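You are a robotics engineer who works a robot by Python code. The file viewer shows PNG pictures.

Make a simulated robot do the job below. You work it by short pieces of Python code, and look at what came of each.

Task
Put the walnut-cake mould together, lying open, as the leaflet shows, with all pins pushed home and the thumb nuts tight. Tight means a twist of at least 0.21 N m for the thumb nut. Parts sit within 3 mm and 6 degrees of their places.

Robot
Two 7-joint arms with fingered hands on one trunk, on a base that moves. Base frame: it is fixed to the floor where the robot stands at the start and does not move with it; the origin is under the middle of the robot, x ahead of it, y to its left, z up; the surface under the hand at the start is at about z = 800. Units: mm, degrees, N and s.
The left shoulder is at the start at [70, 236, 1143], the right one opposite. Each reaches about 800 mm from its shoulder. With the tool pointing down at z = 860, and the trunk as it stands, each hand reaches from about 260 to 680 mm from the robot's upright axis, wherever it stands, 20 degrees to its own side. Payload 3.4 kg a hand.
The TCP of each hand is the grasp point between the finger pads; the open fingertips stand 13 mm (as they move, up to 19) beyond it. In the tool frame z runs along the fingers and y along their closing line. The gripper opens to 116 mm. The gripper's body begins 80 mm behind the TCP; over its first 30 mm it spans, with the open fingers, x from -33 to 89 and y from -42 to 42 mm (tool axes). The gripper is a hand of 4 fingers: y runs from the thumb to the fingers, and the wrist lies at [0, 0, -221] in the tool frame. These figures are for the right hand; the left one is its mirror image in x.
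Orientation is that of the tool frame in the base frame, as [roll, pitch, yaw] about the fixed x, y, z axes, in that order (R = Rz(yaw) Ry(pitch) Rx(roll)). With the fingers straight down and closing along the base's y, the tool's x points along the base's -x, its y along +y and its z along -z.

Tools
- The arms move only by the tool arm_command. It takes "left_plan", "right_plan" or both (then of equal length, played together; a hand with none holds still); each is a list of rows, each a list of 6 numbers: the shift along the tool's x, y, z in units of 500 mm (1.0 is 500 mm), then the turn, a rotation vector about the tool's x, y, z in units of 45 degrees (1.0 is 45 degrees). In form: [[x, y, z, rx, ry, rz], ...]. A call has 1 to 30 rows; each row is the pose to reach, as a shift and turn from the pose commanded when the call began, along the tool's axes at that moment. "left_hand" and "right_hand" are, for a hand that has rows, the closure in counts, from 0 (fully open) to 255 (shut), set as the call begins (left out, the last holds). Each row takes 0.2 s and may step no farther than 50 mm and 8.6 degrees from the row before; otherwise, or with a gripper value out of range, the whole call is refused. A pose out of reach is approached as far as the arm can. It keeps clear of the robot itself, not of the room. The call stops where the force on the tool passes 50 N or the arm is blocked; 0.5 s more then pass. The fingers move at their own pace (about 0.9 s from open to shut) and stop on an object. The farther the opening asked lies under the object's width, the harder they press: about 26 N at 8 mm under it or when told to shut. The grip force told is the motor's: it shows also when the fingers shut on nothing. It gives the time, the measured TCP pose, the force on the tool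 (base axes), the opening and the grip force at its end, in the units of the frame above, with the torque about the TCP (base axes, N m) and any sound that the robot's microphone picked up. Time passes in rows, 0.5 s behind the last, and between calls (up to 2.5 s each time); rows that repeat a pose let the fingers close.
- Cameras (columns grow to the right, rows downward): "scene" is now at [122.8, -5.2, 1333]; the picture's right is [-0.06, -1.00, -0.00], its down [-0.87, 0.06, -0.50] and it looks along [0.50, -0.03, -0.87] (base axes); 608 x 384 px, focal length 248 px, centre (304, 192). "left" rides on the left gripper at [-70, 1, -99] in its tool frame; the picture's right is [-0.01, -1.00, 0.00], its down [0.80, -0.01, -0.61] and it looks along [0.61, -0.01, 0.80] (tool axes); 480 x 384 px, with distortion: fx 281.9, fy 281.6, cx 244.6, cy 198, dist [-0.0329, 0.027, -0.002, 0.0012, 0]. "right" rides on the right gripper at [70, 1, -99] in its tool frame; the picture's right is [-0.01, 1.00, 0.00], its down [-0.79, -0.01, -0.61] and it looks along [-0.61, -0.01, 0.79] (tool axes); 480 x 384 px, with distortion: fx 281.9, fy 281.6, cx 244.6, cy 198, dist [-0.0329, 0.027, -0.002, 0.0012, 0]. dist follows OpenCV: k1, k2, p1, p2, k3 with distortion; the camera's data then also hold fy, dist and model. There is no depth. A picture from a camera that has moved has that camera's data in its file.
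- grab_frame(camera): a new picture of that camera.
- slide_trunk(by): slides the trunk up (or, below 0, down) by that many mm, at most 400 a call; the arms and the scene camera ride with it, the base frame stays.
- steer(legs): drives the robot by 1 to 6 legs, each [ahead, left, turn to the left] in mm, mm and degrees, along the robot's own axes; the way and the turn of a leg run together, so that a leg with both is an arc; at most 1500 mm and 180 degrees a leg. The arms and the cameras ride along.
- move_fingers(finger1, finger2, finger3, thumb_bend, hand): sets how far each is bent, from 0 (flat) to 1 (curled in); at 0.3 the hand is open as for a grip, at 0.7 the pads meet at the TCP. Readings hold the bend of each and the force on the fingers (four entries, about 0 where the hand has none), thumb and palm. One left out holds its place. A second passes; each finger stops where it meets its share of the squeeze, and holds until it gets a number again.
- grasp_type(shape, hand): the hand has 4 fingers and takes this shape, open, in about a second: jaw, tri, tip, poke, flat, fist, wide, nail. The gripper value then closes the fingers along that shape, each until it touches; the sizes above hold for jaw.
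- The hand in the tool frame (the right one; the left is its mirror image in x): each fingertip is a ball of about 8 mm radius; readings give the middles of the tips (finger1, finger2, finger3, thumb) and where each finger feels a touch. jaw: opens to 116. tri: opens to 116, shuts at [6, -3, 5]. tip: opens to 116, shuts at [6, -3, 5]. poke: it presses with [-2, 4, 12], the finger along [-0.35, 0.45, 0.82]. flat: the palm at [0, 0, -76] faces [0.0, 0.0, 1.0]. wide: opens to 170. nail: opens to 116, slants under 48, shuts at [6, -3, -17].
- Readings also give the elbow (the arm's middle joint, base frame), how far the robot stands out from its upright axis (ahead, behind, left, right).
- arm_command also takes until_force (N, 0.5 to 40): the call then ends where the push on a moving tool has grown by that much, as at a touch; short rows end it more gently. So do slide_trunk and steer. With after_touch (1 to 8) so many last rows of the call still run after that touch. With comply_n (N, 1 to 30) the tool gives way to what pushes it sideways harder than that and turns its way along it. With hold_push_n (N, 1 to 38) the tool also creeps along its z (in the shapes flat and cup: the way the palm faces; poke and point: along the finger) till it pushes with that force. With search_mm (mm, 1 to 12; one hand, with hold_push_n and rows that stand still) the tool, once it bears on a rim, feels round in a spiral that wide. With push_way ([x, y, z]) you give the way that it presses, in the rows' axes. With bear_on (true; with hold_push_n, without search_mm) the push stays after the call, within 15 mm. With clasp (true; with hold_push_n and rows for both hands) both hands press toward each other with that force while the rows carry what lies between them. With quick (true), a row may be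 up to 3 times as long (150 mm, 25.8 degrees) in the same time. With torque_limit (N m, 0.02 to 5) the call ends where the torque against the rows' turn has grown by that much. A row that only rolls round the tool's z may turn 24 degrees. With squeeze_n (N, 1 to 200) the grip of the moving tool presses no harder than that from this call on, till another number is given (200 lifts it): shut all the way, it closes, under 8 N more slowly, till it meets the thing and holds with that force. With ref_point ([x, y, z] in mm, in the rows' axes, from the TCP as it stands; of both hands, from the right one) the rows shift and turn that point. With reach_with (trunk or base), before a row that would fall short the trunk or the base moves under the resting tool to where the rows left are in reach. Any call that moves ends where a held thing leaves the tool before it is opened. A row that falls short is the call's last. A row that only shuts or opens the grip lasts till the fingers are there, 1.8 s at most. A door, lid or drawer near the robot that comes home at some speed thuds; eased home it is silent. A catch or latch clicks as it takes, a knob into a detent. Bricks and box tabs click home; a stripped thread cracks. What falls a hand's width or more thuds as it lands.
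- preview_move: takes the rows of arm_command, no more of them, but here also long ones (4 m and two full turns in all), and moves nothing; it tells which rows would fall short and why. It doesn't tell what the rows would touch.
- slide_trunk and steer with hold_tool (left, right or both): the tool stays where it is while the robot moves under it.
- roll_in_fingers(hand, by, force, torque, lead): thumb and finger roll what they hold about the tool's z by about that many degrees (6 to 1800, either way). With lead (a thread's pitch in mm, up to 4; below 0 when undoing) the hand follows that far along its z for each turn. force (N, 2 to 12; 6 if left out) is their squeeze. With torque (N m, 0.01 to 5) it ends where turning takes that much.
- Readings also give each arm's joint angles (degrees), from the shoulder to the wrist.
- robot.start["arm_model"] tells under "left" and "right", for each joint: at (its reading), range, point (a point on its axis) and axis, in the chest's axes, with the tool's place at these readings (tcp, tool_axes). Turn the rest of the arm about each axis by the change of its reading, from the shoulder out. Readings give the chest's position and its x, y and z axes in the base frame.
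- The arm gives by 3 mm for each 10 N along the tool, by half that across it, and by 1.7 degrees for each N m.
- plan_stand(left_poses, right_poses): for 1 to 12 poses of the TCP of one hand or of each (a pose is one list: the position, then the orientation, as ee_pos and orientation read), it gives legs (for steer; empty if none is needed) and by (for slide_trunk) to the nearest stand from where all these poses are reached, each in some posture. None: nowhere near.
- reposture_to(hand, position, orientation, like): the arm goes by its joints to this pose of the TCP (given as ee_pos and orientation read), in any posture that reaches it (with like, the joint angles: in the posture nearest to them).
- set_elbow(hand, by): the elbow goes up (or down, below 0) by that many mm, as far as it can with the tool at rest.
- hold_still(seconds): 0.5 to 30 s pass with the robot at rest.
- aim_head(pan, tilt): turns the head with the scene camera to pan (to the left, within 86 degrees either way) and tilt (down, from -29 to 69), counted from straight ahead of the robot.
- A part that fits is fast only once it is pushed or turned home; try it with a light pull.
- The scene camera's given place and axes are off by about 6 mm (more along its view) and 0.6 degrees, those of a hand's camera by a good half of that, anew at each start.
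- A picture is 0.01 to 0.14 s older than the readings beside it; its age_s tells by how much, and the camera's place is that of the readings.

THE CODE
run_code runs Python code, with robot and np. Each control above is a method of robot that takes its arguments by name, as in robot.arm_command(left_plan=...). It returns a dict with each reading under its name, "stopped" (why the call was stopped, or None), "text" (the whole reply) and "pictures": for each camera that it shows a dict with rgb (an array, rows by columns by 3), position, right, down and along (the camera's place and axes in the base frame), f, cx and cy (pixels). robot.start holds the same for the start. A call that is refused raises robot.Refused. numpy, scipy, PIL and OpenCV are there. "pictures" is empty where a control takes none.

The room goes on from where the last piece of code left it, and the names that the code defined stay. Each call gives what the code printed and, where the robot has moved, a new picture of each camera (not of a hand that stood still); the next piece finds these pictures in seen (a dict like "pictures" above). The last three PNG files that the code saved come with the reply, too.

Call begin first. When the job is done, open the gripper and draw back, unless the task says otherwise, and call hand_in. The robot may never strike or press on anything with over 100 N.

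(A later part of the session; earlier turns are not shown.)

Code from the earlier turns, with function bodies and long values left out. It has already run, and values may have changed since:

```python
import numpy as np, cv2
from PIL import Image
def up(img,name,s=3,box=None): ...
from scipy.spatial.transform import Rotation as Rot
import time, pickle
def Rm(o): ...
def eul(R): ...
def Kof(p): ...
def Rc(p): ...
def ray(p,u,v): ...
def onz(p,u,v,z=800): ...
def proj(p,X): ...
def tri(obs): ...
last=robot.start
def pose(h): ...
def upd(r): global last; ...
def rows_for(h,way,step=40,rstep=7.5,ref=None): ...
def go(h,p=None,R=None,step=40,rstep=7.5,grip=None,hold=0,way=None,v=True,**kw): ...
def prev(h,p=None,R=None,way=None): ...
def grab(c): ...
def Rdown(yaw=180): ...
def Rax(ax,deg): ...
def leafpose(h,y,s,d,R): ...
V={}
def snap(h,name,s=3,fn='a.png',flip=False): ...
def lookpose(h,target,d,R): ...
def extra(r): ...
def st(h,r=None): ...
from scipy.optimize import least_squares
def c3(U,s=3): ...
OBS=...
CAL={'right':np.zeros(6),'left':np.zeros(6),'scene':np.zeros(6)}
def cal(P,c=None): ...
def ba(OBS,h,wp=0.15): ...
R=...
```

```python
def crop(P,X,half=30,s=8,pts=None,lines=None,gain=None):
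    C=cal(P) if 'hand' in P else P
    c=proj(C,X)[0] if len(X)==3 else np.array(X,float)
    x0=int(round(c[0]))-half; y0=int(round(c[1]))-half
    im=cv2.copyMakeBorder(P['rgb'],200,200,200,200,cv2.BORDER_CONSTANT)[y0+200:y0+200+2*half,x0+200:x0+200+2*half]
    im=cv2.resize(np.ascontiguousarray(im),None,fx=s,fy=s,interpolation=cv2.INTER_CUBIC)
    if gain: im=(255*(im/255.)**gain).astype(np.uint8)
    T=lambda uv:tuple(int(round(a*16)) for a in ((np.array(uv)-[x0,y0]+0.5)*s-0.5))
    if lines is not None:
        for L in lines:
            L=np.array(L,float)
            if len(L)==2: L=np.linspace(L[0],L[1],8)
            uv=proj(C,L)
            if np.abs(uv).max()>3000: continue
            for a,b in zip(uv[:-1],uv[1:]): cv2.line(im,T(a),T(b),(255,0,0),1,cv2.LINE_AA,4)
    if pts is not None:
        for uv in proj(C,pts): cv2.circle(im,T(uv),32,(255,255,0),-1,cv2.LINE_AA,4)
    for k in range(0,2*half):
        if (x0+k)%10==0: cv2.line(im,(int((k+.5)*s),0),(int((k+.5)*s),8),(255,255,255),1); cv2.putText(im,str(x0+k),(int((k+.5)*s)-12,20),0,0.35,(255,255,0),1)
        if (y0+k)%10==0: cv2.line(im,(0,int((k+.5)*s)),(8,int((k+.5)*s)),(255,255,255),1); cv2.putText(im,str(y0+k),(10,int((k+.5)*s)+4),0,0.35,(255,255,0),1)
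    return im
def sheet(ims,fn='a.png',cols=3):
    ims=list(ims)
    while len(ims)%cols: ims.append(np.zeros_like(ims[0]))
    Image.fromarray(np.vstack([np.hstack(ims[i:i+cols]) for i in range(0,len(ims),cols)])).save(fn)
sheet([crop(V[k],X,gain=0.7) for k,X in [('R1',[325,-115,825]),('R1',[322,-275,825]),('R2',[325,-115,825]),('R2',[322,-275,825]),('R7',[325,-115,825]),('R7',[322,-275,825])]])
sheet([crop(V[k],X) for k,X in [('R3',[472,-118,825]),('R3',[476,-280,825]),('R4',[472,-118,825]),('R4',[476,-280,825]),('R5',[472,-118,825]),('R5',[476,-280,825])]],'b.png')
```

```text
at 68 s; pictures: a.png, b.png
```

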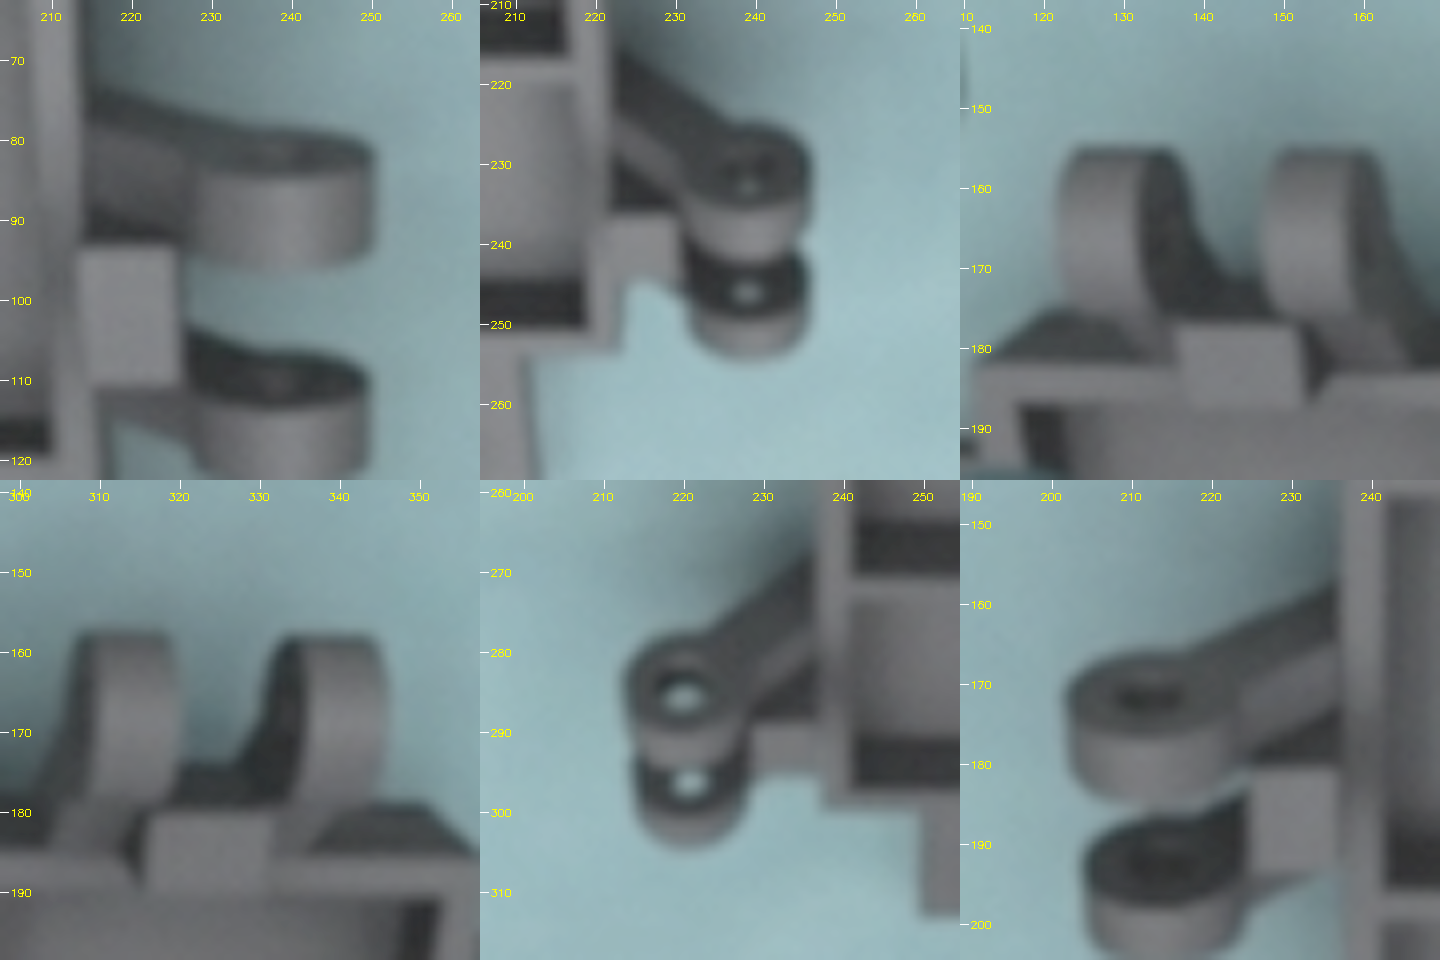

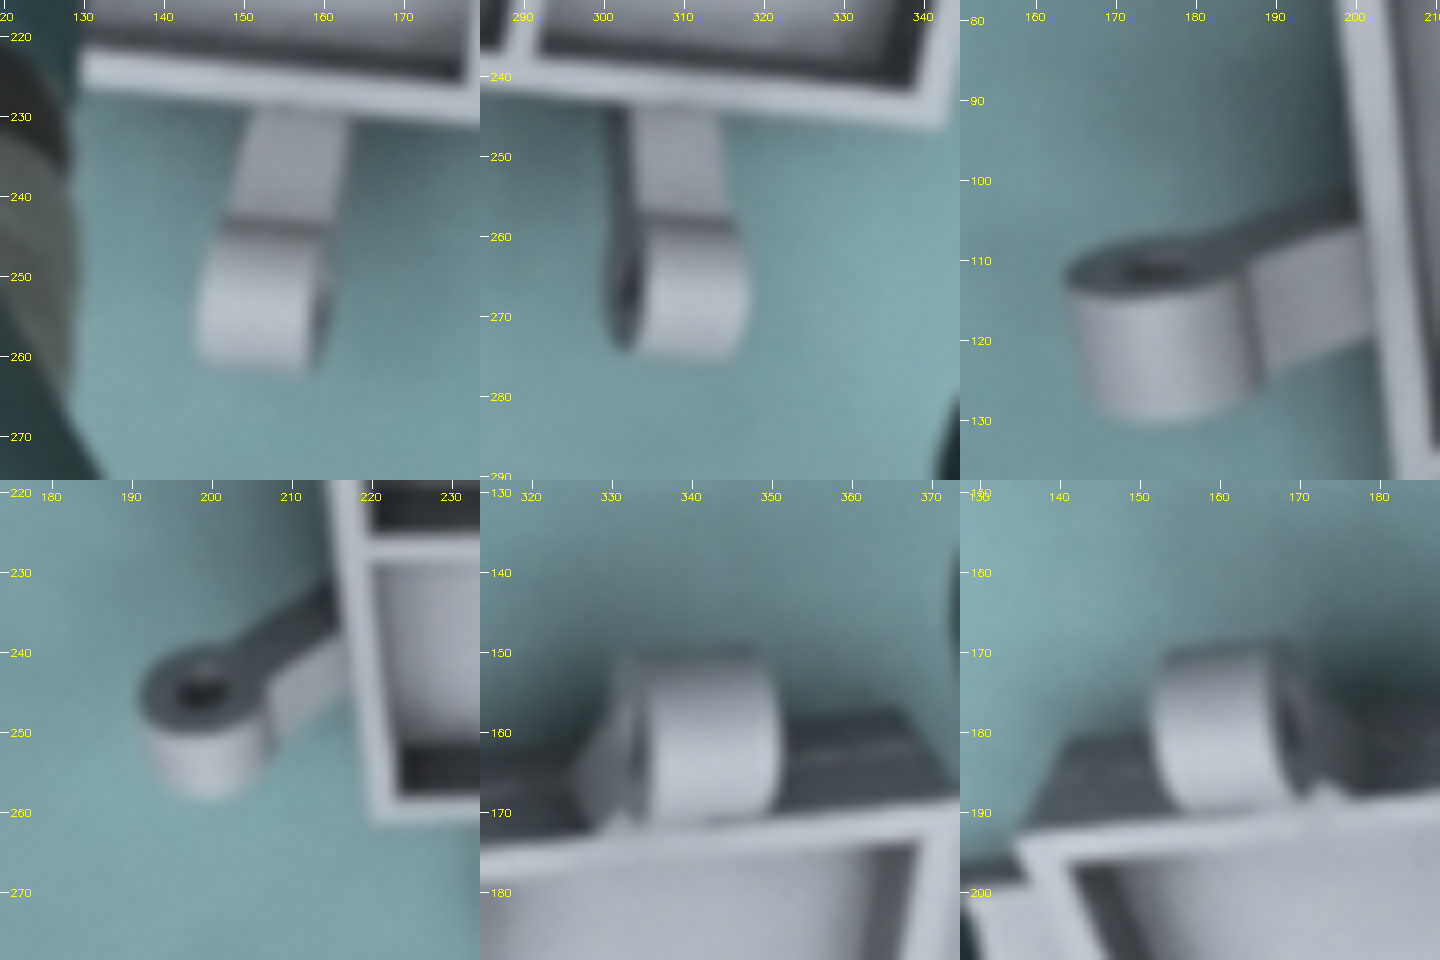

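```python
from scipy.ndimage import map_coordinates, gaussian_filter
def Rz(d): return Rax([0,0,1],d)
def seg(a,b,step=2.5,trim=1.5):
    a=np.array(a,float);b=np.array(b,float);L=np.linalg.norm(b-a);t=(b-a)/L
    n=max(1,int(round((L-2*trim)/step))) if step>0 else int(-step)
    s=trim+(L-2*trim)*(np.arange(n)+.5)/n
    return np.c_[a+s[:,None]*t,np.tile(t,(n,1))]
def rect(u0,u1,v0,v1,z,nu,nv,trim=1.5):
    return np.vstack([seg([u0,v0,z],[u1,v0,z],-nu,trim),seg([u0,v1,z],[u1,v1,z],-nu,trim),seg([u0,v0,z],[u0,v1,z],-nv,trim),seg([u1,v0,z],[u1,v1,z],-nv,trim)])
def circ(c,r,ax,n=16):
    a=np.arange(n)*2*np.pi/n; e1,e2={'z':([1,0,0],[0,1,0]),'y':([1,0,0],[0,0,1]),'x':([0,1,0],[0,0,1])}[ax]
    e1=np.array(e1);e2=np.array(e2)
    return np.c_[np.array(c)+r*(np.cos(a)[:,None]*e1+np.sin(a)[:,None]*e2),-np.sin(a)[:,None]*e1+np.cos(a)[:,None]*e2]
def cylsil(c,r,v0,v1,cam,n=3):
    d=np.array([cam[0]-c[0],cam[2]-c[1]]);D=np.linalg.norm(d);a0=np.arctan2(d[1],d[0]);al=np.arccos(r/D)
    return np.vstack([seg([c[0]+r*np.cos(a0+s*al),v0,c[1]+r*np.sin(a0+s*al)],[c[0]+r*np.cos(a0+s*al),v1,c[1]+r*np.sin(a0+s*al)],-n,1.5) for s in(1,-1)])
def occluded(X,cam,boxes,cyls):
    d=cam-X;d/=np.linalg.norm(d,axis=1)[:,None]; occ=np.zeros(len(X),bool)
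    for t in np.arange(1.0,60,1.0):
        Y=X+d*t
        for lo,hi in boxes: occ|=np.all((Y>np.array(lo)+.15)&(Y<np.array(hi)-.15),1)
        for (cu,cz,r,v0,v1) in cyls: occ|=((Y[:,0]-cu)**2+(Y[:,2]-cz)**2<(r-.2)**2)&(Y[:,1]>v0+.15)&(Y[:,1]<v1-.15)
    return occ
G=dict(a=32.5,b=110.,hb=20.,ai=29.,bi=25.2,pit=53.5,ul=45.,vl=53.5,rl_d=4.,rl_l=5.,uh=54.,zh=30.,rk=8.,vh=82.,wk=6.,f0=6.5,f1=14.5,hl=20.,wl=12.5,ta=18.,tb=173.,th=6.,vs=153.,zs=24.)
def half_edges(g,cam,dark):
    s=1 if dark else -1
    E=[rect(-g['a'],g['a'],-g['b'],g['b'],g['hb'],12,40)]
    for k in(-1.5,-.5,.5,1.5): E.append(rect(-g['ai'],g['ai'],k*g['pit']-g['bi'],k*g['pit']+g['bi'],g['hb'],8,8,3))
    boxes=[([-g['a'],-g['b'],0],[g['a'],g['b'],g['hb']])];cyls=[]
    for k in(-1,1):
        E.append(circ([-s*g['ul'],k*g['vl'],g['hl']],g['rl_d' if dark else 'rl_l'],'z',12))
        E+=[seg([e*g['ta'],k*(g['b']+8),g['th']],[e*g['ta'],k*g['tb'],g['th']],-8) for e in(-1,1)]+[seg([-g['ta'],k*g['tb'],g['th']],[g['ta'],k*g['tb'],g['th']],-6)]
        rs=[(g['f0'],g['f1']),(-g['f1'],-g['f0'])] if dark else [(-g['wk'],g['wk'])]
        for v0,v1 in rs:
            v0+=k*g['vh'];v1+=k*g['vh']
            E+=[circ([s*g['uh'],v0,g['zh']],g['rk'],'y',20),circ([s*g['uh'],v1,g['zh']],g['rk'],'y',20),cylsil([s*g['uh'],g['zh']],g['rk'],v0,v1,cam)]
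            cyls.append((s*g['uh'],g['zh'],g['rk'],v0,v1))
    return np.vstack(E),boxes,cyls
MASK={}
m=np.zeros((384,480),np.uint8)
cv2.fillPoly(m,[(np.array([(260,365),(345,400),(330,570),(405,600),(400,820),(475,960),(965,960),(1015,830),(1050,600),(1120,560),(1105,400),(1180,360),(1270,400),(1420,590),(1440,1152),(0,1152),(50,640),(170,420)])/3).astype(np.int32)],1); MASK['right']=m
m=np.zeros((384,480),np.uint8)
cv2.fillPoly(m,[(np.array([(250,375),(335,420),(320,585),(400,620),(390,880),(480,1090),(980,1090),(1075,880),(1075,630),(1160,590),(1140,440),(1220,385),(1310,440),(1440,640),(1440,1152),(0,1152),(0,620),(160,430)])/3).astype(np.int32)],1); MASK['left']=m
def imgf(P):
    if 'flt' not in P: P['flt']=[gaussian_filter(P['rgb'][...,i].astype(float),0.6) for i in range(3)]
    return P['flt']
def find_edges(P,uv,tn,Rs,thr=3.):
    nr=np.c_[-tn[:,1],tn[:,0]]; s=np.arange(-Rs-1,Rs+1.01,0.25); prof=0
    F=imgf(P); out=[]
    for ch in F:
        a=0
        for t in(-1,0,1):
            q=uv[:,None,:]+s[None,:,None]*nr[:,None,:]+t*tn[:,None,:]
            a=a+map_coordinates(ch,[q[...,1],q[...,0]],order=3,prefilter=False,mode='nearest')/3
        out.append(np.gradient(a,0.25,axis=1))
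    g=np.sqrt(sum(o**2 for o in out)/3)
    pk=(g[:,1:-1]>=g[:,:-2])&(g[:,1:-1]>g[:,2:])&(np.abs(s[1:-1])<=Rs)
    sc=np.where(pk,g[:,1:-1]*np.exp(-.5*(s[1:-1]/Rs)**2),0); i=sc.argmax(1)+1; j=np.arange(len(uv))
    den=g[j,i-1]-2*g[j,i]+g[j,i+1]; off=s[i]+0.25*0.5*(g[j,i-1]-g[j,i+1])/np.where(np.abs(den)<1e-9,1,den)
    ok=(sc.max(1)>0)&(g[j,i]>thr)
    return uv+off[:,None]*nr,nr,ok,g[j,i]
def fproj(C,X):
    Xc=(X-C['position'])@np.array([C['right'],C['down'],C['along']]).T; x=Xc[:,0]/Xc[:,2];y=Xc[:,1]/Xc[:,2]
    k=C.get('dist',np.zeros(5)); r2=x*x+y*y; q=1+k[0]*r2+k[1]*r2*r2
    return np.c_[C['f']*(x*q+2*k[2]*x*y+k[3]*(r2+2*x*x))+C['cx'],C.get('fy',C['f'])*(y*q+k[2]*(r2+2*y*y)+2*k[3]*x*y)+C['cy']]
def edgefit(items,x0,prior,radii=(3,2,1.5,1.2),thr=3.,sig=0.6):
    # items(x) -> list of (P, C, E_local, R, t, boxes, cyls)
    x=np.array(x0,float)
    for Rs in radii:
        M=[]
        for (P,C,E,R,t,bx,cy) in items(x):
            X=E[:,:3]@R.T+t; uv=fproj(C,X); tn=fproj(C,X+0.5*E[:,3:]@R.T)-uv; ln=np.linalg.norm(tn,axis=1); tn/=ln[:,None]+1e-9
            H,W=P['rgb'].shape[:2]
            ok=(uv[:,0]>4)&(uv[:,0]<W-5)&(uv[:,1]>4)&(uv[:,1]<H-5)&((X-C['position'])@C['along']>20)
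            mk=P.get('mask',MASK.get(P['hand']))
            if mk is not None: ok&=mk[np.clip(uv[:,1].astype(int),0,H-1),np.clip(uv[:,0].astype(int),0,W-1)]==0
            ok&=~occluded(E[:,:3],R.T@(C['position']-t),bx,cy)
            idx=np.where(ok)[0]
            if len(idx)==0: M.append((idx,np.zeros((0,2)),np.zeros((0,2)),np.zeros(0))); continue
            q,nr,o,gs=find_edges(P,uv[idx],tn[idx],Rs,thr)
            M.append((idx[o],q[o],nr[o],np.clip(gs[o]/12,0.3,1)))
        def f(x):
            res=[((fproj(C,E[idx,:3]@R.T+t)-q)*nr).sum(1)*w/sig for (P,C,E,R,t,bx,cy),(idx,q,nr,w) in zip(items(x),M)]
            return np.concatenate(res)
        n=len(f(x))
        def rho(z):
            o=np.zeros((3,len(z))); o[0]=z;o[1]=1
            t=1+z[:n]*2; o[0,:n]=np.log(t)/2;o[1,:n]=1/t;o[2,:n]=-2/t**2; return o
        s=least_squares(lambda x:np.r_[f(x),prior(x)],x,loss=rho,max_nfev=25); x=s.x
    rr=f(x)*sig
    return x,dict(n=[len(m[0]) for m in M],mad=np.median(np.abs(rr)) if len(rr) else None,M=M)
keys=['a','b','hb','ai','bi','pit','ul','vl','rl_d','rl_l','uh','zh','rk','vh','wk','f0','f1','hl','ta','tb','th']
keys.remove('hb')
vs=['R1','R2','R3','R4','R5','R6','R7','T9','T4']
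use={'R1':'d','R2':'d','R3':'l','R4':'l','R5':'l','R6':'dl','R7':'d','T9':'l','T4':'l'}
# first estimate of the hinge
print(tri([(cal(V['R1']),238.7,231),(cal(V['R7']),211.7,192.5)]))
print(tri([(cal(V['R1']),237.5,110),(cal(V['R7']),220,285)]))
print(tri([(cal(V['R4']),175,111.5),(cal(V['R3']),144.5,254)]), tri([(cal(V['R4']),199,245),(cal(V['R3']),303,267),(cal(V['R5']),168.5,179)]))
for k,uv in [('R7',(782,183)),('R7',(912,183)),('R6',(322,308)),('R6',(407,266))]: print(onz(cal(V[k]),*c3(uv),806))
print(tri([(cal(V['R7']),*c3((849,268))),(cal(V['R1']),*c3((598,831)))]))
print(tri([(cal(V['R6']),*c3((373,351))),(cal(V['R4']),*c3((744,849)))]))
```

```text
(array([ 327.59, -258.84,  827.56]), [[1.8, 0.2], [2.2, 0.1]])
(array([ 328.91, -127.  ,  828.48]), [[1.8, 0.2], [1.2, 0.1]])
(array([ 469.48, -116.55,  836.91]), [[-0.6, 0.3], [-0.1, -0.5]]) (array([ 472.08, -266.83,  832.52]), [[-0.2, 0.7], [0.3, -0.5], [0.8, -0.6]])
[ 289.08 -359.64  806.  ]
[ 258.11 -359.45  806.  ]
[ 541.76 -361.44  806.  ]
[ 510.06 -362.93  806.  ]
(array([ 273.45, -344.33,  821.82]), [[0.4, 0.0], [0.2, -0.0]])
(array([ 525.9 , -347.66,  822.51]), [[0.2, -0.0], [0.1, 0.1]])
at 68 s; pictures: none, as the robot has not moved
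```

```python
G.update(uh=52.5,zh=31,ta=15.5,tb=165.5,vh=82)
nk=len(keys)
def unpack(x):
    g=dict(G); g.update(zip(keys,x[:nk])); return g,x[nk:nk+6],x[nk+6:nk+9],x[nk+9:nk+12],x[nk+12],x[nk+13:].reshape(-1,6)
def items(x):
    g,c,pd,pl,z0,dv=unpack(x); out=[]
    for i,k in enumerate(vs):
        C=cal(V[k],c+dv[i])
        for w in use[k]:
            p=pd if w=='d' else pl; R=Rz(p[2]); t=np.array([p[0],p[1],z0])
            E,bx,cy=half_edges(g,R.T@(C['position']-t),w=='d'); out.append((V[k],C,E,R,t,bx,cy))
    return out
x0=np.r_[[G[k] for k in keys],CAL['right'],276,-193.4,-0.95,522.6,-196.8,1.36,800,np.zeros(6*len(vs))]
def prior(x):
    g,c,pd,pl,z0,dv=unpack(x)
    return np.r_[(x[:nk]-x0[:nk])/3,c[:3]/4,c[3:]/.4,(z0-800)/2,(dv[:,:3]/.6).ravel(),(dv[:,3:]/.07).ravel()]
t0=time.time()
x,info=edgefit(items,x0,prior,radii=(2.5,2,1.5,1.2))
print(time.time()-t0,info['n'],info['mad'])
g,c,pd,pl,z0,dv=unpack(x); print({k:round(float(v),2) for k,v in g.items()},c,pd,pl,z0); print(dv)
def overlay(its,s=3,box=None):
    P=its[0][0]; im=cv2.resize(P['rgb'],None,fx=s,fy=s,interpolation=cv2.INTER_CUBIC)
    for (P,C,E,R,t,bx,cy) in its:
        ok=~occluded(E[:,:3],R.T@(C['position']-t),bx,cy)
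        for uv in fproj(C,E[ok,:3]@R.T+t):
            if np.abs(uv).max()<2000: cv2.circle(im,tuple(int(a*16) for a in (uv+.5)*s-.5),20,(255,0,0),-1,cv2.LINE_AA,4)
    if box is not None: im=im[box[1]*s:box[3]*s,box[0]*s:box[2]*s]
    return im
its=items(x)
sheet([overlay([its[0]],4,(90,0,270,290)),overlay([its[7]],4,(180,40,360,330))],'a.png',2)
sheet([overlay([its[1]],5,(100,130,380,290)),overlay([its[2]],5,(100,125,380,285))],'b.png',1)
```

```text
78.15693664550781 [326, 263, 252, 297, 255, 128, 316, 341, 204, 204] 0.12805225259773495
{'a': 32.95, 'b': 110.66, 'hb': 20.0, 'ai': 28.49, 'bi': 25.01, 'pit': 53.89, 'ul': 44.84, 'vl': 53.89, 'rl_d': 4.0, 'rl_l': 5.66, 'uh': 51.54, 'zh': 31.34, 'rk': 8.99, 'vh': 82.21, 'wk': 5.74, 'f0': 7.21, 'f1': 13.65, 'hl': 20.31, 'wl': 12.5, 'ta': 15.86, 'tb': 166.32, 'th': 6.08, 'vs': 153.0, 'zs': 24.0} [ 0.56  0.63 -5.99  0.02  0.39 -0.09] [ 275.74 -193.53   -1.08] [ 522.82 -196.65    1.3 ] 799.3534014844673
[[ 0.5   1.01 -0.15 -0.06 -0.01  0.06]
 [-0.66 -0.46 -0.06  0.01 -0.05 -0.02]
 [-0.11  0.53 -0.13 -0.04 -0.01  0.03]
 [ 0.39  0.21 -0.46 -0.01  0.04 -0.01]
 [ 0.38  0.32  0.27 -0.02  0.03  0.03]
 [-0.52  0.22  0.17  0.03  0.01  0.03]
 [ 0.55 -0.02  0.01 -0.03  0.06 -0.05]
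 [ 0.1  -0.65 -0.1   0.04 -0.   -0.06]
 [-0.61 -1.16  0.32  0.08 -0.05 -0.  ]]
at 68 s; pictures: a.png, b.png
```

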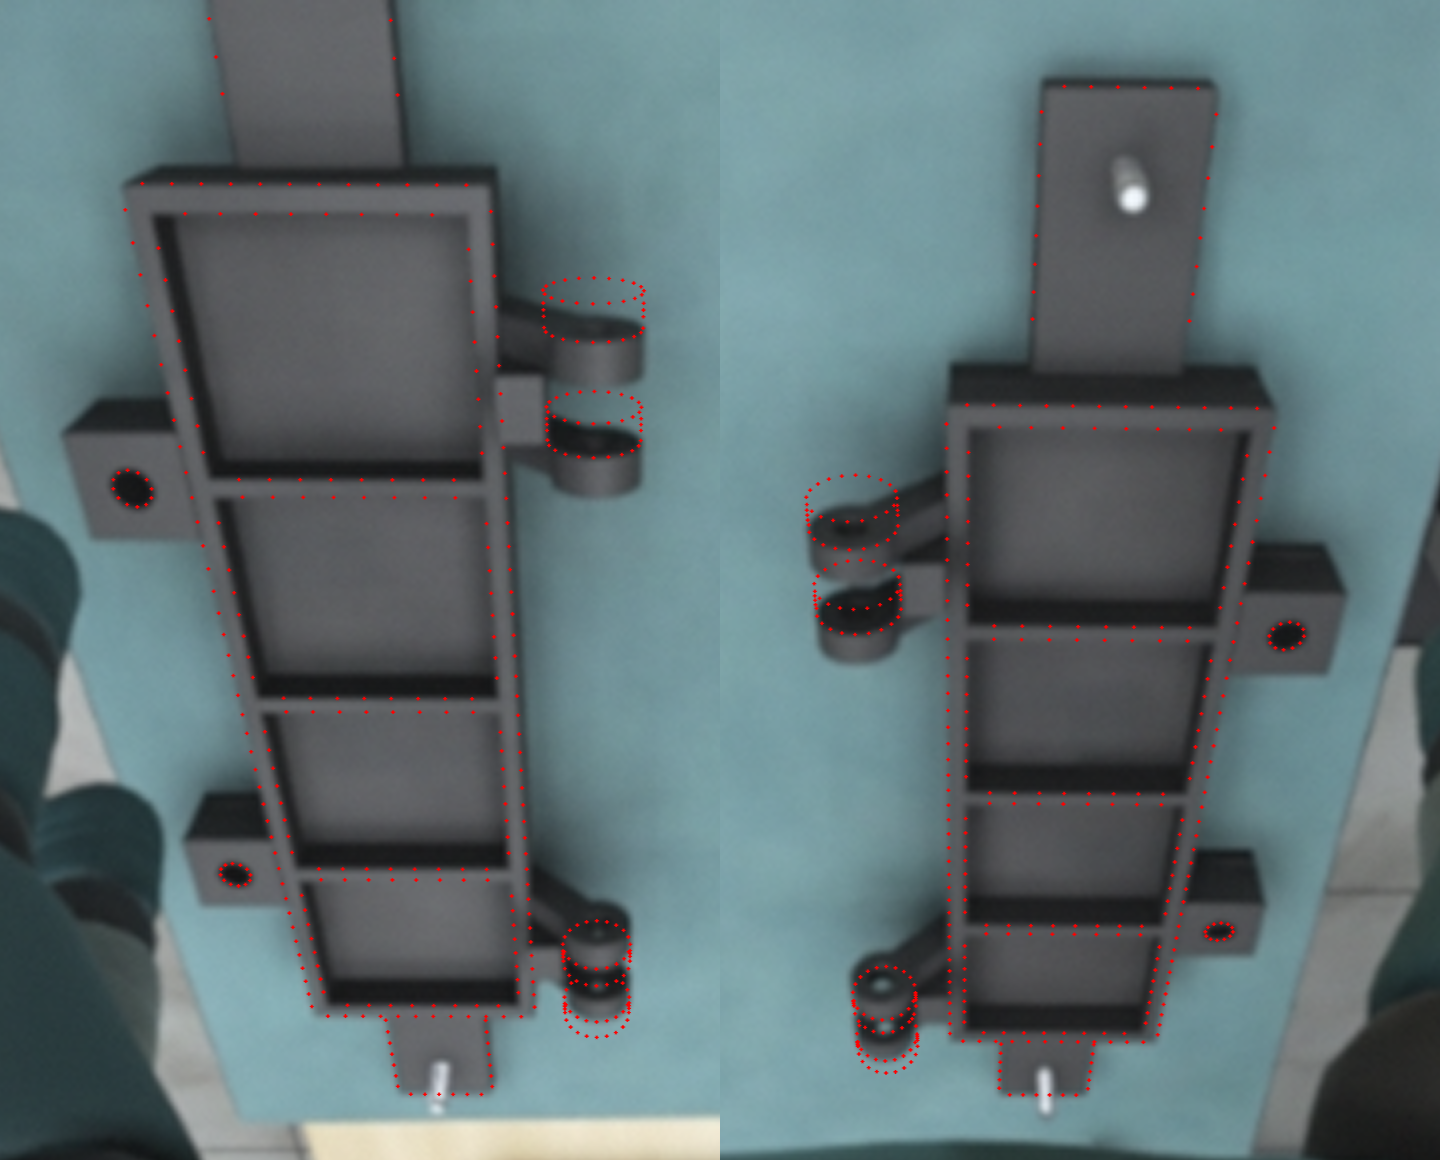

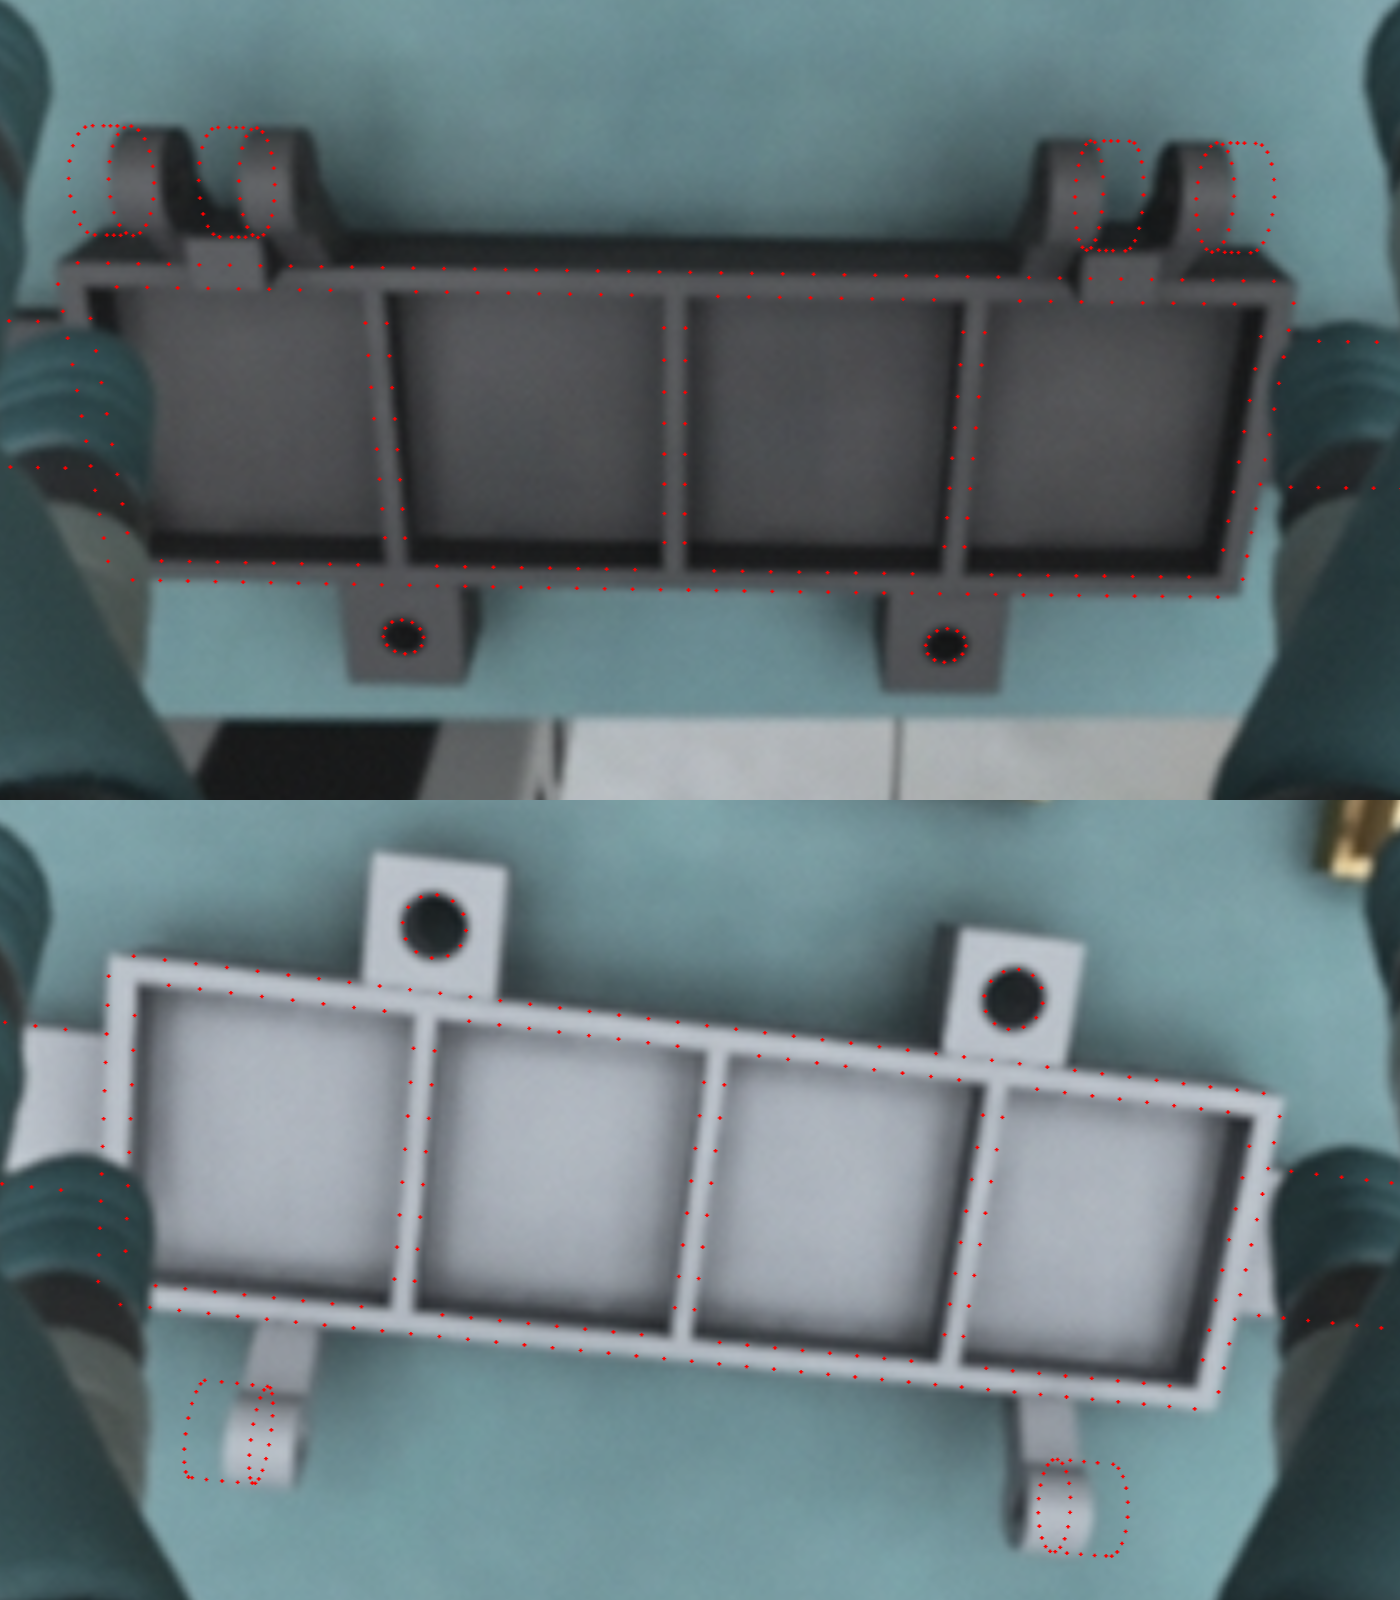

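```python
xa=x.copy(); hk=['uh','zh','rk','vh','wk','f0','f1']; hi=[keys.index(k) for k in hk]
def items2(y):
    z=xa.copy(); z[hi]=y; return items(z)
y0=np.array([51.3,31.5,8.3,76,6,6.6,14.6])
y,info=edgefit(items2,y0,lambda y:(y-y0)/3,radii=(2,1.5,1.2)); print(dict(zip(hk,np.round(y,2))))
xa[hi]=y; its=items(xa)
sheet([overlay([its[0]],8,(200,60,270,130)),overlay([its[0]],8,(200,200,270,270)),overlay([its[7]],8,(190,150,260,220)),overlay([its[1]],8,(110,140,180,210)),overlay([its[2]],8,(120,205,190,275)),overlay([its[3]],8,(150,80,220,150))],'a.png',3)
g,c,pd,pl,z0,dv=unpack(xa); G.update(g); CAL['right']=c.copy(); PD=pd.copy(); PL=pl.copy(); Z0=z0
```

```text
{'uh': np.float64(51.93), 'zh': np.float64(31.47), 'rk': np.float64(8.72), 'vh': np.float64(74.85), 'wk': np.float64(6.15), 'f0': np.float64(6.45), 'f1': np.float64(14.46)}
at 68 s; pictures: a.png
```

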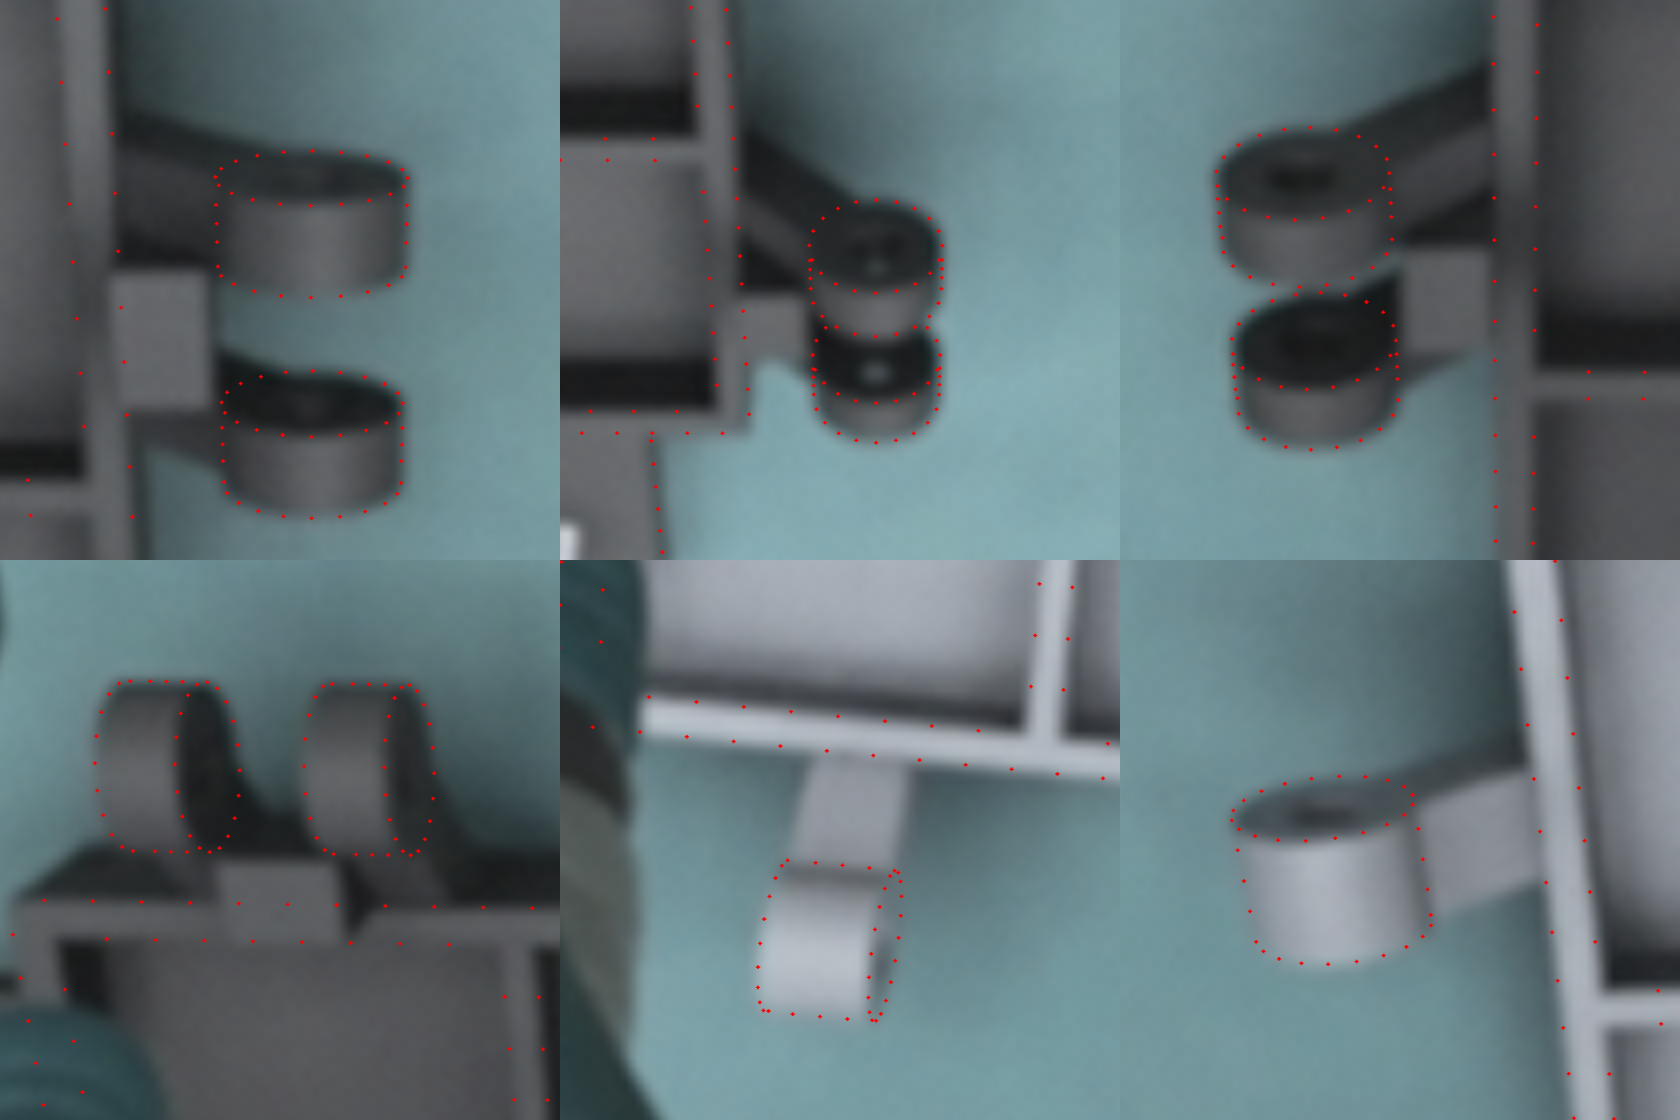

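```python
CMD={}
def resync(h): 
    p,R=pose(h); CMD[h]=[p,R,1]
def fuse(h,floor=0.25):
    p,R=pose(h); c=CMD[h]
    if np.linalg.norm(p-c[0])>4.5 or np.degrees(np.linalg.norm(Rot.from_matrix(c[1].T@R).as_rotvec()))>2: print('  (resync %s, off by'%h,p-c[0],')'); resync(h); return
    c[2]+=1; k=max(1/c[2],floor); c[0]=c[0]+k*(p-c[0]); c[1]=c[1]@Rot.from_rotvec(k*Rot.from_matrix(c[1].T@R).as_rotvec()).as_matrix()
def rows_for(h,way,step=40,rstep=7.5):
    p0,R0=CMD[h][:2]; rows=[]; pp,RR=p0,R0
    for (p,R) in way:
        p=pp if p is None else np.array(p,float); R=RR if R is None else R
        rv=Rot.from_matrix(RR.T@R).as_rotvec()
        n=int(max(1,np.ceil(np.linalg.norm(p-pp)/step-1e-6),np.ceil(np.degrees(np.linalg.norm(rv))/rstep-1e-6)))
        for i in range(1,n+1):
            pi=pp+(p-pp)*i/n; Ri=RR@Rot.from_rotvec(rv*i/n).as_matrix()
            rows.append(list(R0.T@(pi-p0)/500)+list(np.degrees(Rot.from_matrix(R0.T@Ri).as_rotvec())/45))
        pp,RR=p,R
    return [[float(x) for x in r] for r in rows],pp,RR
def go(h,p=None,R=None,step=40,rstep=7.5,grip=None,hold=0,way=None,v=True,d=None,free=True,**kw):
    if d is not None: p=CMD[h][0]+np.array(d,float)
    rows,pp,RR=rows_for(h,way or [(p,R)],step,rstep)
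    rows+= [rows[-1]]*hold
    if len(rows)>30: raise Exception('too many rows %d'%len(rows))
    a={h+'_plan':rows}
    if grip is not None: a[h+'_hand']=int(grip)
    r=upd(robot.arm_command(**a,**kw))
    short=any('out of reach' in k for k in r)
    if r.get('stopped') or short or 'hold_push_n' in kw or 'comply_n' in kw: resync(h)
    else:
        CMD[h][0]=pp; CMD[h][1]=RR
        if free: fuse(h)
    if v or short or r.get('stopped'): st(h,r)
    return r
def prev(h,p=None,R=None,way=None):
    rows,_,_=rows_for(h,way or [(p,R)],200,40)
    r=robot.preview_move(**{h+'_plan':rows}); print(r['text'].split('\n')[0]); return r
def shape(h,s):
    r=upd(robot.grasp_type(shape=s,hand=h)); return r
def tips(h): return np.array(last[h+'_fingertips'])
resync('left'); resync('right')
r=go('right',[430,-230,950],Rdown(135))
for gr in (60,120,180):
    r=go('right',grip=gr,v=False); print(gr,r['right_finger_gap'],tips('right').tolist())
ims=[]
for s in ('tip','nail','tri'):
    shape('right',s); print(s,last['right_finger_gap'],tips('right').tolist())
    for gr in (120,170,200,220,240):
        r=go('right',grip=gr,v=False); print(s,gr,r['right_finger_gap'],tips('right').tolist(),r['right_bend'])
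        if gr in(170,220): ims.append(grab('right')['rgb'])
sheet([ims[0],ims[2],ims[4],ims[1],ims[3],ims[5]])
```

```text
right t 69.8 pos [ 429.1 -228.7  947.6] ori [-179.9    0.1  134.9] F [-0.2, -0.3, 0.6] M [-0.01, 0.01, 0.01] gap 115.9 ff 0.0 
60 88.8 [[19.4, 51.7, 5.8], [-18.4, 52.3, 5.3], [-19.2, -51.9, 4.7], [19.8, -51.8, 5.3]]
120 57.5 [[19.3, 37.4, 4.7], [-19.1, 36.8, 4.8], [-18.8, -37.0, 4.7], [19.0, -36.7, 2.7]]
180 32.7 [[19.1, 24.8, 5.3], [-18.8, 24.6, 5.0], [-18.8, -24.4, 4.6], [19.1, -25.6, 4.9]]
tip 115.9 [[19.3, 64.6, 4.3], [-18.8, 65.0, 5.2], [-18.8, -64.3, 5.1], [19.2, -66.1, 6.0]]
tip 120 60.7 [[19.0, 38.4, 5.0], [-19.0, 37.9, 5.0], [-19.0, -37.4, 5.8], [18.8, -37.6, 4.5]] [0.49, 0.49, 0.49, 0.49]
tip 170 35.9 [[19.7, 26.4, 4.7], [-19.1, 25.5, 5.1], [-18.5, -26.3, 5.3], [18.4, -26.8, 4.8]] [0.58, 0.58, 0.58, 0.57]
tip 200 24.6 [[19.3, 18.7, 4.1], [-19.9, 19.4, 3.9], [-19.0, -19.7, 3.7], [19.6, -20.6, 3.6]] [0.63, 0.63, 0.63, 0.61]
tip 220 14.6 [[19.1, 13.0, 3.9], [-18.9, 12.4, 2.7], [-19.6, -12.6, 4.1], [19.4, -15.3, 3.9]] [0.67, 0.67, 0.67, 0.65]
tip 240 7.0 [[19.5, 11.0, 3.8], [-18.6, 10.6, 4.1], [-18.6, -10.8, 3.1], [19.0, -11.5, 5.7]] [0.68, 0.68, 0.68, 0.68]
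nail 114.3 [[18.7, 64.2, 4.8], [-19.0, 64.2, 4.6], [-19.6, -63.9, 5.0], [18.7, -65.9, 4.9]]
nail 120 63.4 [[18.9, 28.3, -2.4], [-19.1, 28.2, -3.0], [-18.8, -28.3, -2.7], [18.1, -30.8, -4.1]] [0.57, 0.58, 0.58, 0.48]
nail 170 38.2 [[18.9, 25.9, -16.2], [-18.9, 24.9, -15.4], [-18.7, -25.2, -16.1], [18.7, -25.9, -16.1]] [0.61, 0.61, 0.61, 0.48]
nail 200 25.6 [[19.0, 20.0, -17.1], [-19.3, 19.4, -18.0], [-18.9, -20.3, -18.1], [18.8, -21.3, -18.3]] [0.67, 0.67, 0.67, 0.48]
nail 220 16.8 [[19.2, 15.4, -19.0], [-18.8, 15.3, -18.3], [-19.0, -15.7, -17.7], [18.6, -16.3, -17.3]] [0.71, 0.71, 0.71, 0.48]
nail 240 6.5 [[18.8, 9.5, -18.1], [-19.3, 8.9, -18.3], [-18.2, -10.2, -17.8], [18.2, -11.8, -18.3]] [0.74, 0.74, 0.74, 0.48]
tri 113.8 [[18.8, 63.6, 5.3], [-19.3, 63.0, 5.2], [-18.4, -62.9, 4.7], [18.5, -63.6, 5.4]]
tri 120 60.1 [[19.4, 38.1, 5.1], [-19.3, 36.5, 3.6], [-18.8, -38.1, 4.8], [18.8, -38.0, 4.2]] [0.49, 0.5, 0.49, 0.49]
tri 170 37.8 [[18.9, 25.9, 4.7], [-18.6, 26.1, 4.0], [-18.9, -26.1, 4.0], [19.2, -26.9, 4.7]] [0.57, 0.57, 0.58, 0.57]
tri 200 24.2 [[19.4, 19.1, 5.4], [-18.6, 19.1, 3.9], [-19.2, -19.9, 4.8], [19.5, -20.2, 5.5]] [0.62, 0.62, 0.62, 0.61]
tri 220 16.0 [[19.1, 14.1, 3.9], [-19.1, 15.7, 4.0], [-19.5, -15.2, 4.3], [19.1, -16.4, 4.4]] [0.66, 0.65, 0.66, 0.65]
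tri 240 8.1 [[19.7, 10.1, 4.1], [-18.5, 10.1, 4.1], [-18.4, -10.9, 3.6], [18.9, -10.8, 4.6]] [0.69, 0.69, 0.68, 0.67]
at 95 s; pictures: scene, right, a.png
```

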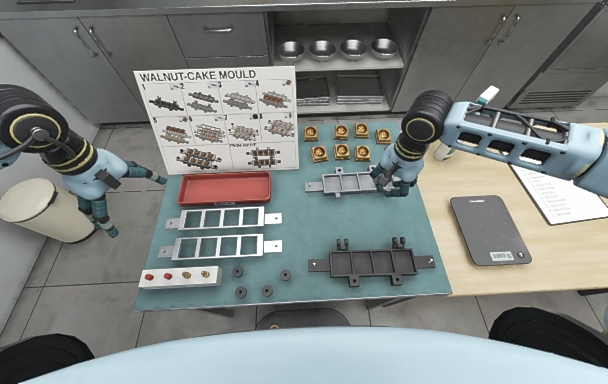

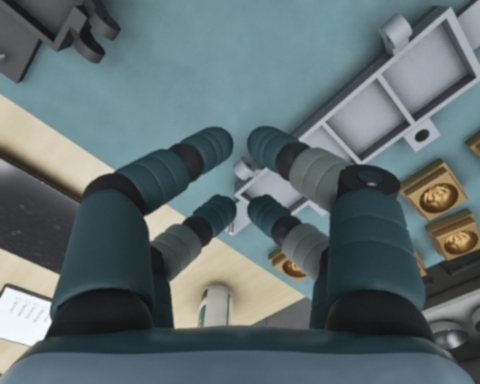

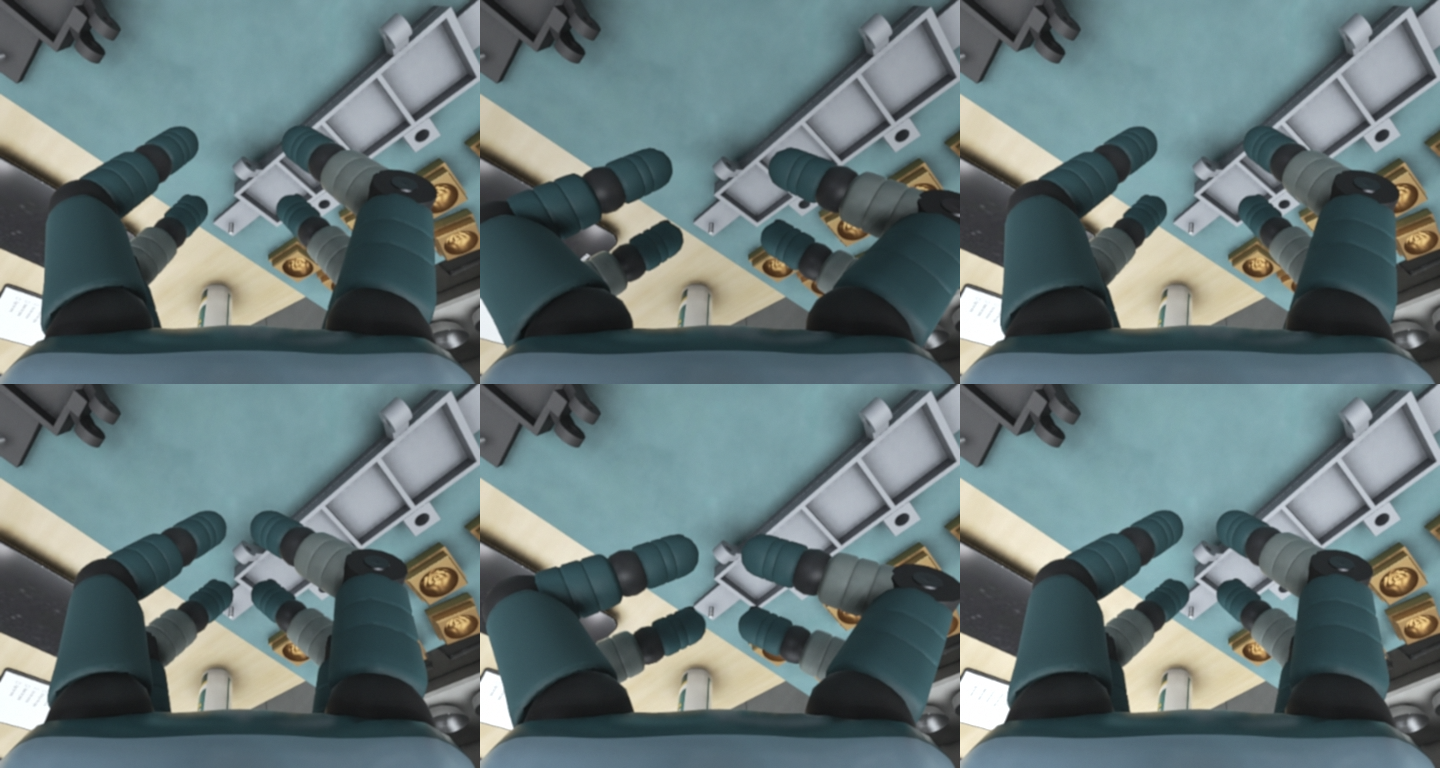

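```python
shape('right','jaw')
RL=Rdown(90+PL[2])
r=go('right',[PL[0],PL[1],900],RL,grip=60)
r=go('right',[PL[0],PL[1],865],RL)
r=go('right',[PL[0],PL[1],850],RL)
P=snap('right','G1',fn=None)
def hitem(P,p,dark,z0=None,C=None,R=None):
    C=C or cal(P); R=Rz(p[2]) if R is None else R; t=np.array([p[0],p[1],Z0 if z0 is None else z0])
    E,bx,cy=half_edges(G,R.T@(C['position']-t),dark); return (P,C,E,R,t,bx,cy)
Image.fromarray(overlay([hitem(P,PL,False)],3)).save('a.png')
print(CMD['right'][0],eul(CMD['right'][1]))
```

```text
right t 97.2 pos [ 523.  -197.8  900.6] ori [179.9   0.2  91.5] F [0.2, 0.4, 0.2] M [-0.01, 0.0, 0.0] gap 90.4 ff 0.1 
right t 97.9 pos [ 525.7 -195.6  866.1] ori [179.9   0.2  91.6] F [-0.3, -0.1, 0.8] M [-0.02, -0.03, 0.01] gap 90.4 ff 0.1 
right t 98.7 pos [ 524.2 -196.5  852.7] ori [-179.9   -0.5   91. ] F [1.4, 0.2, 5.9] M [0.08, 0.29, 0.03] gap 89.8 ff 0.0 
  >> right_touch: [-, -, -, [16.8, -58.3, 12.6]]
[ 523.17 -196.62  850.67] [-179.98   -0.13   91.22]
at 99 s; pictures: scene, right, a.png
```

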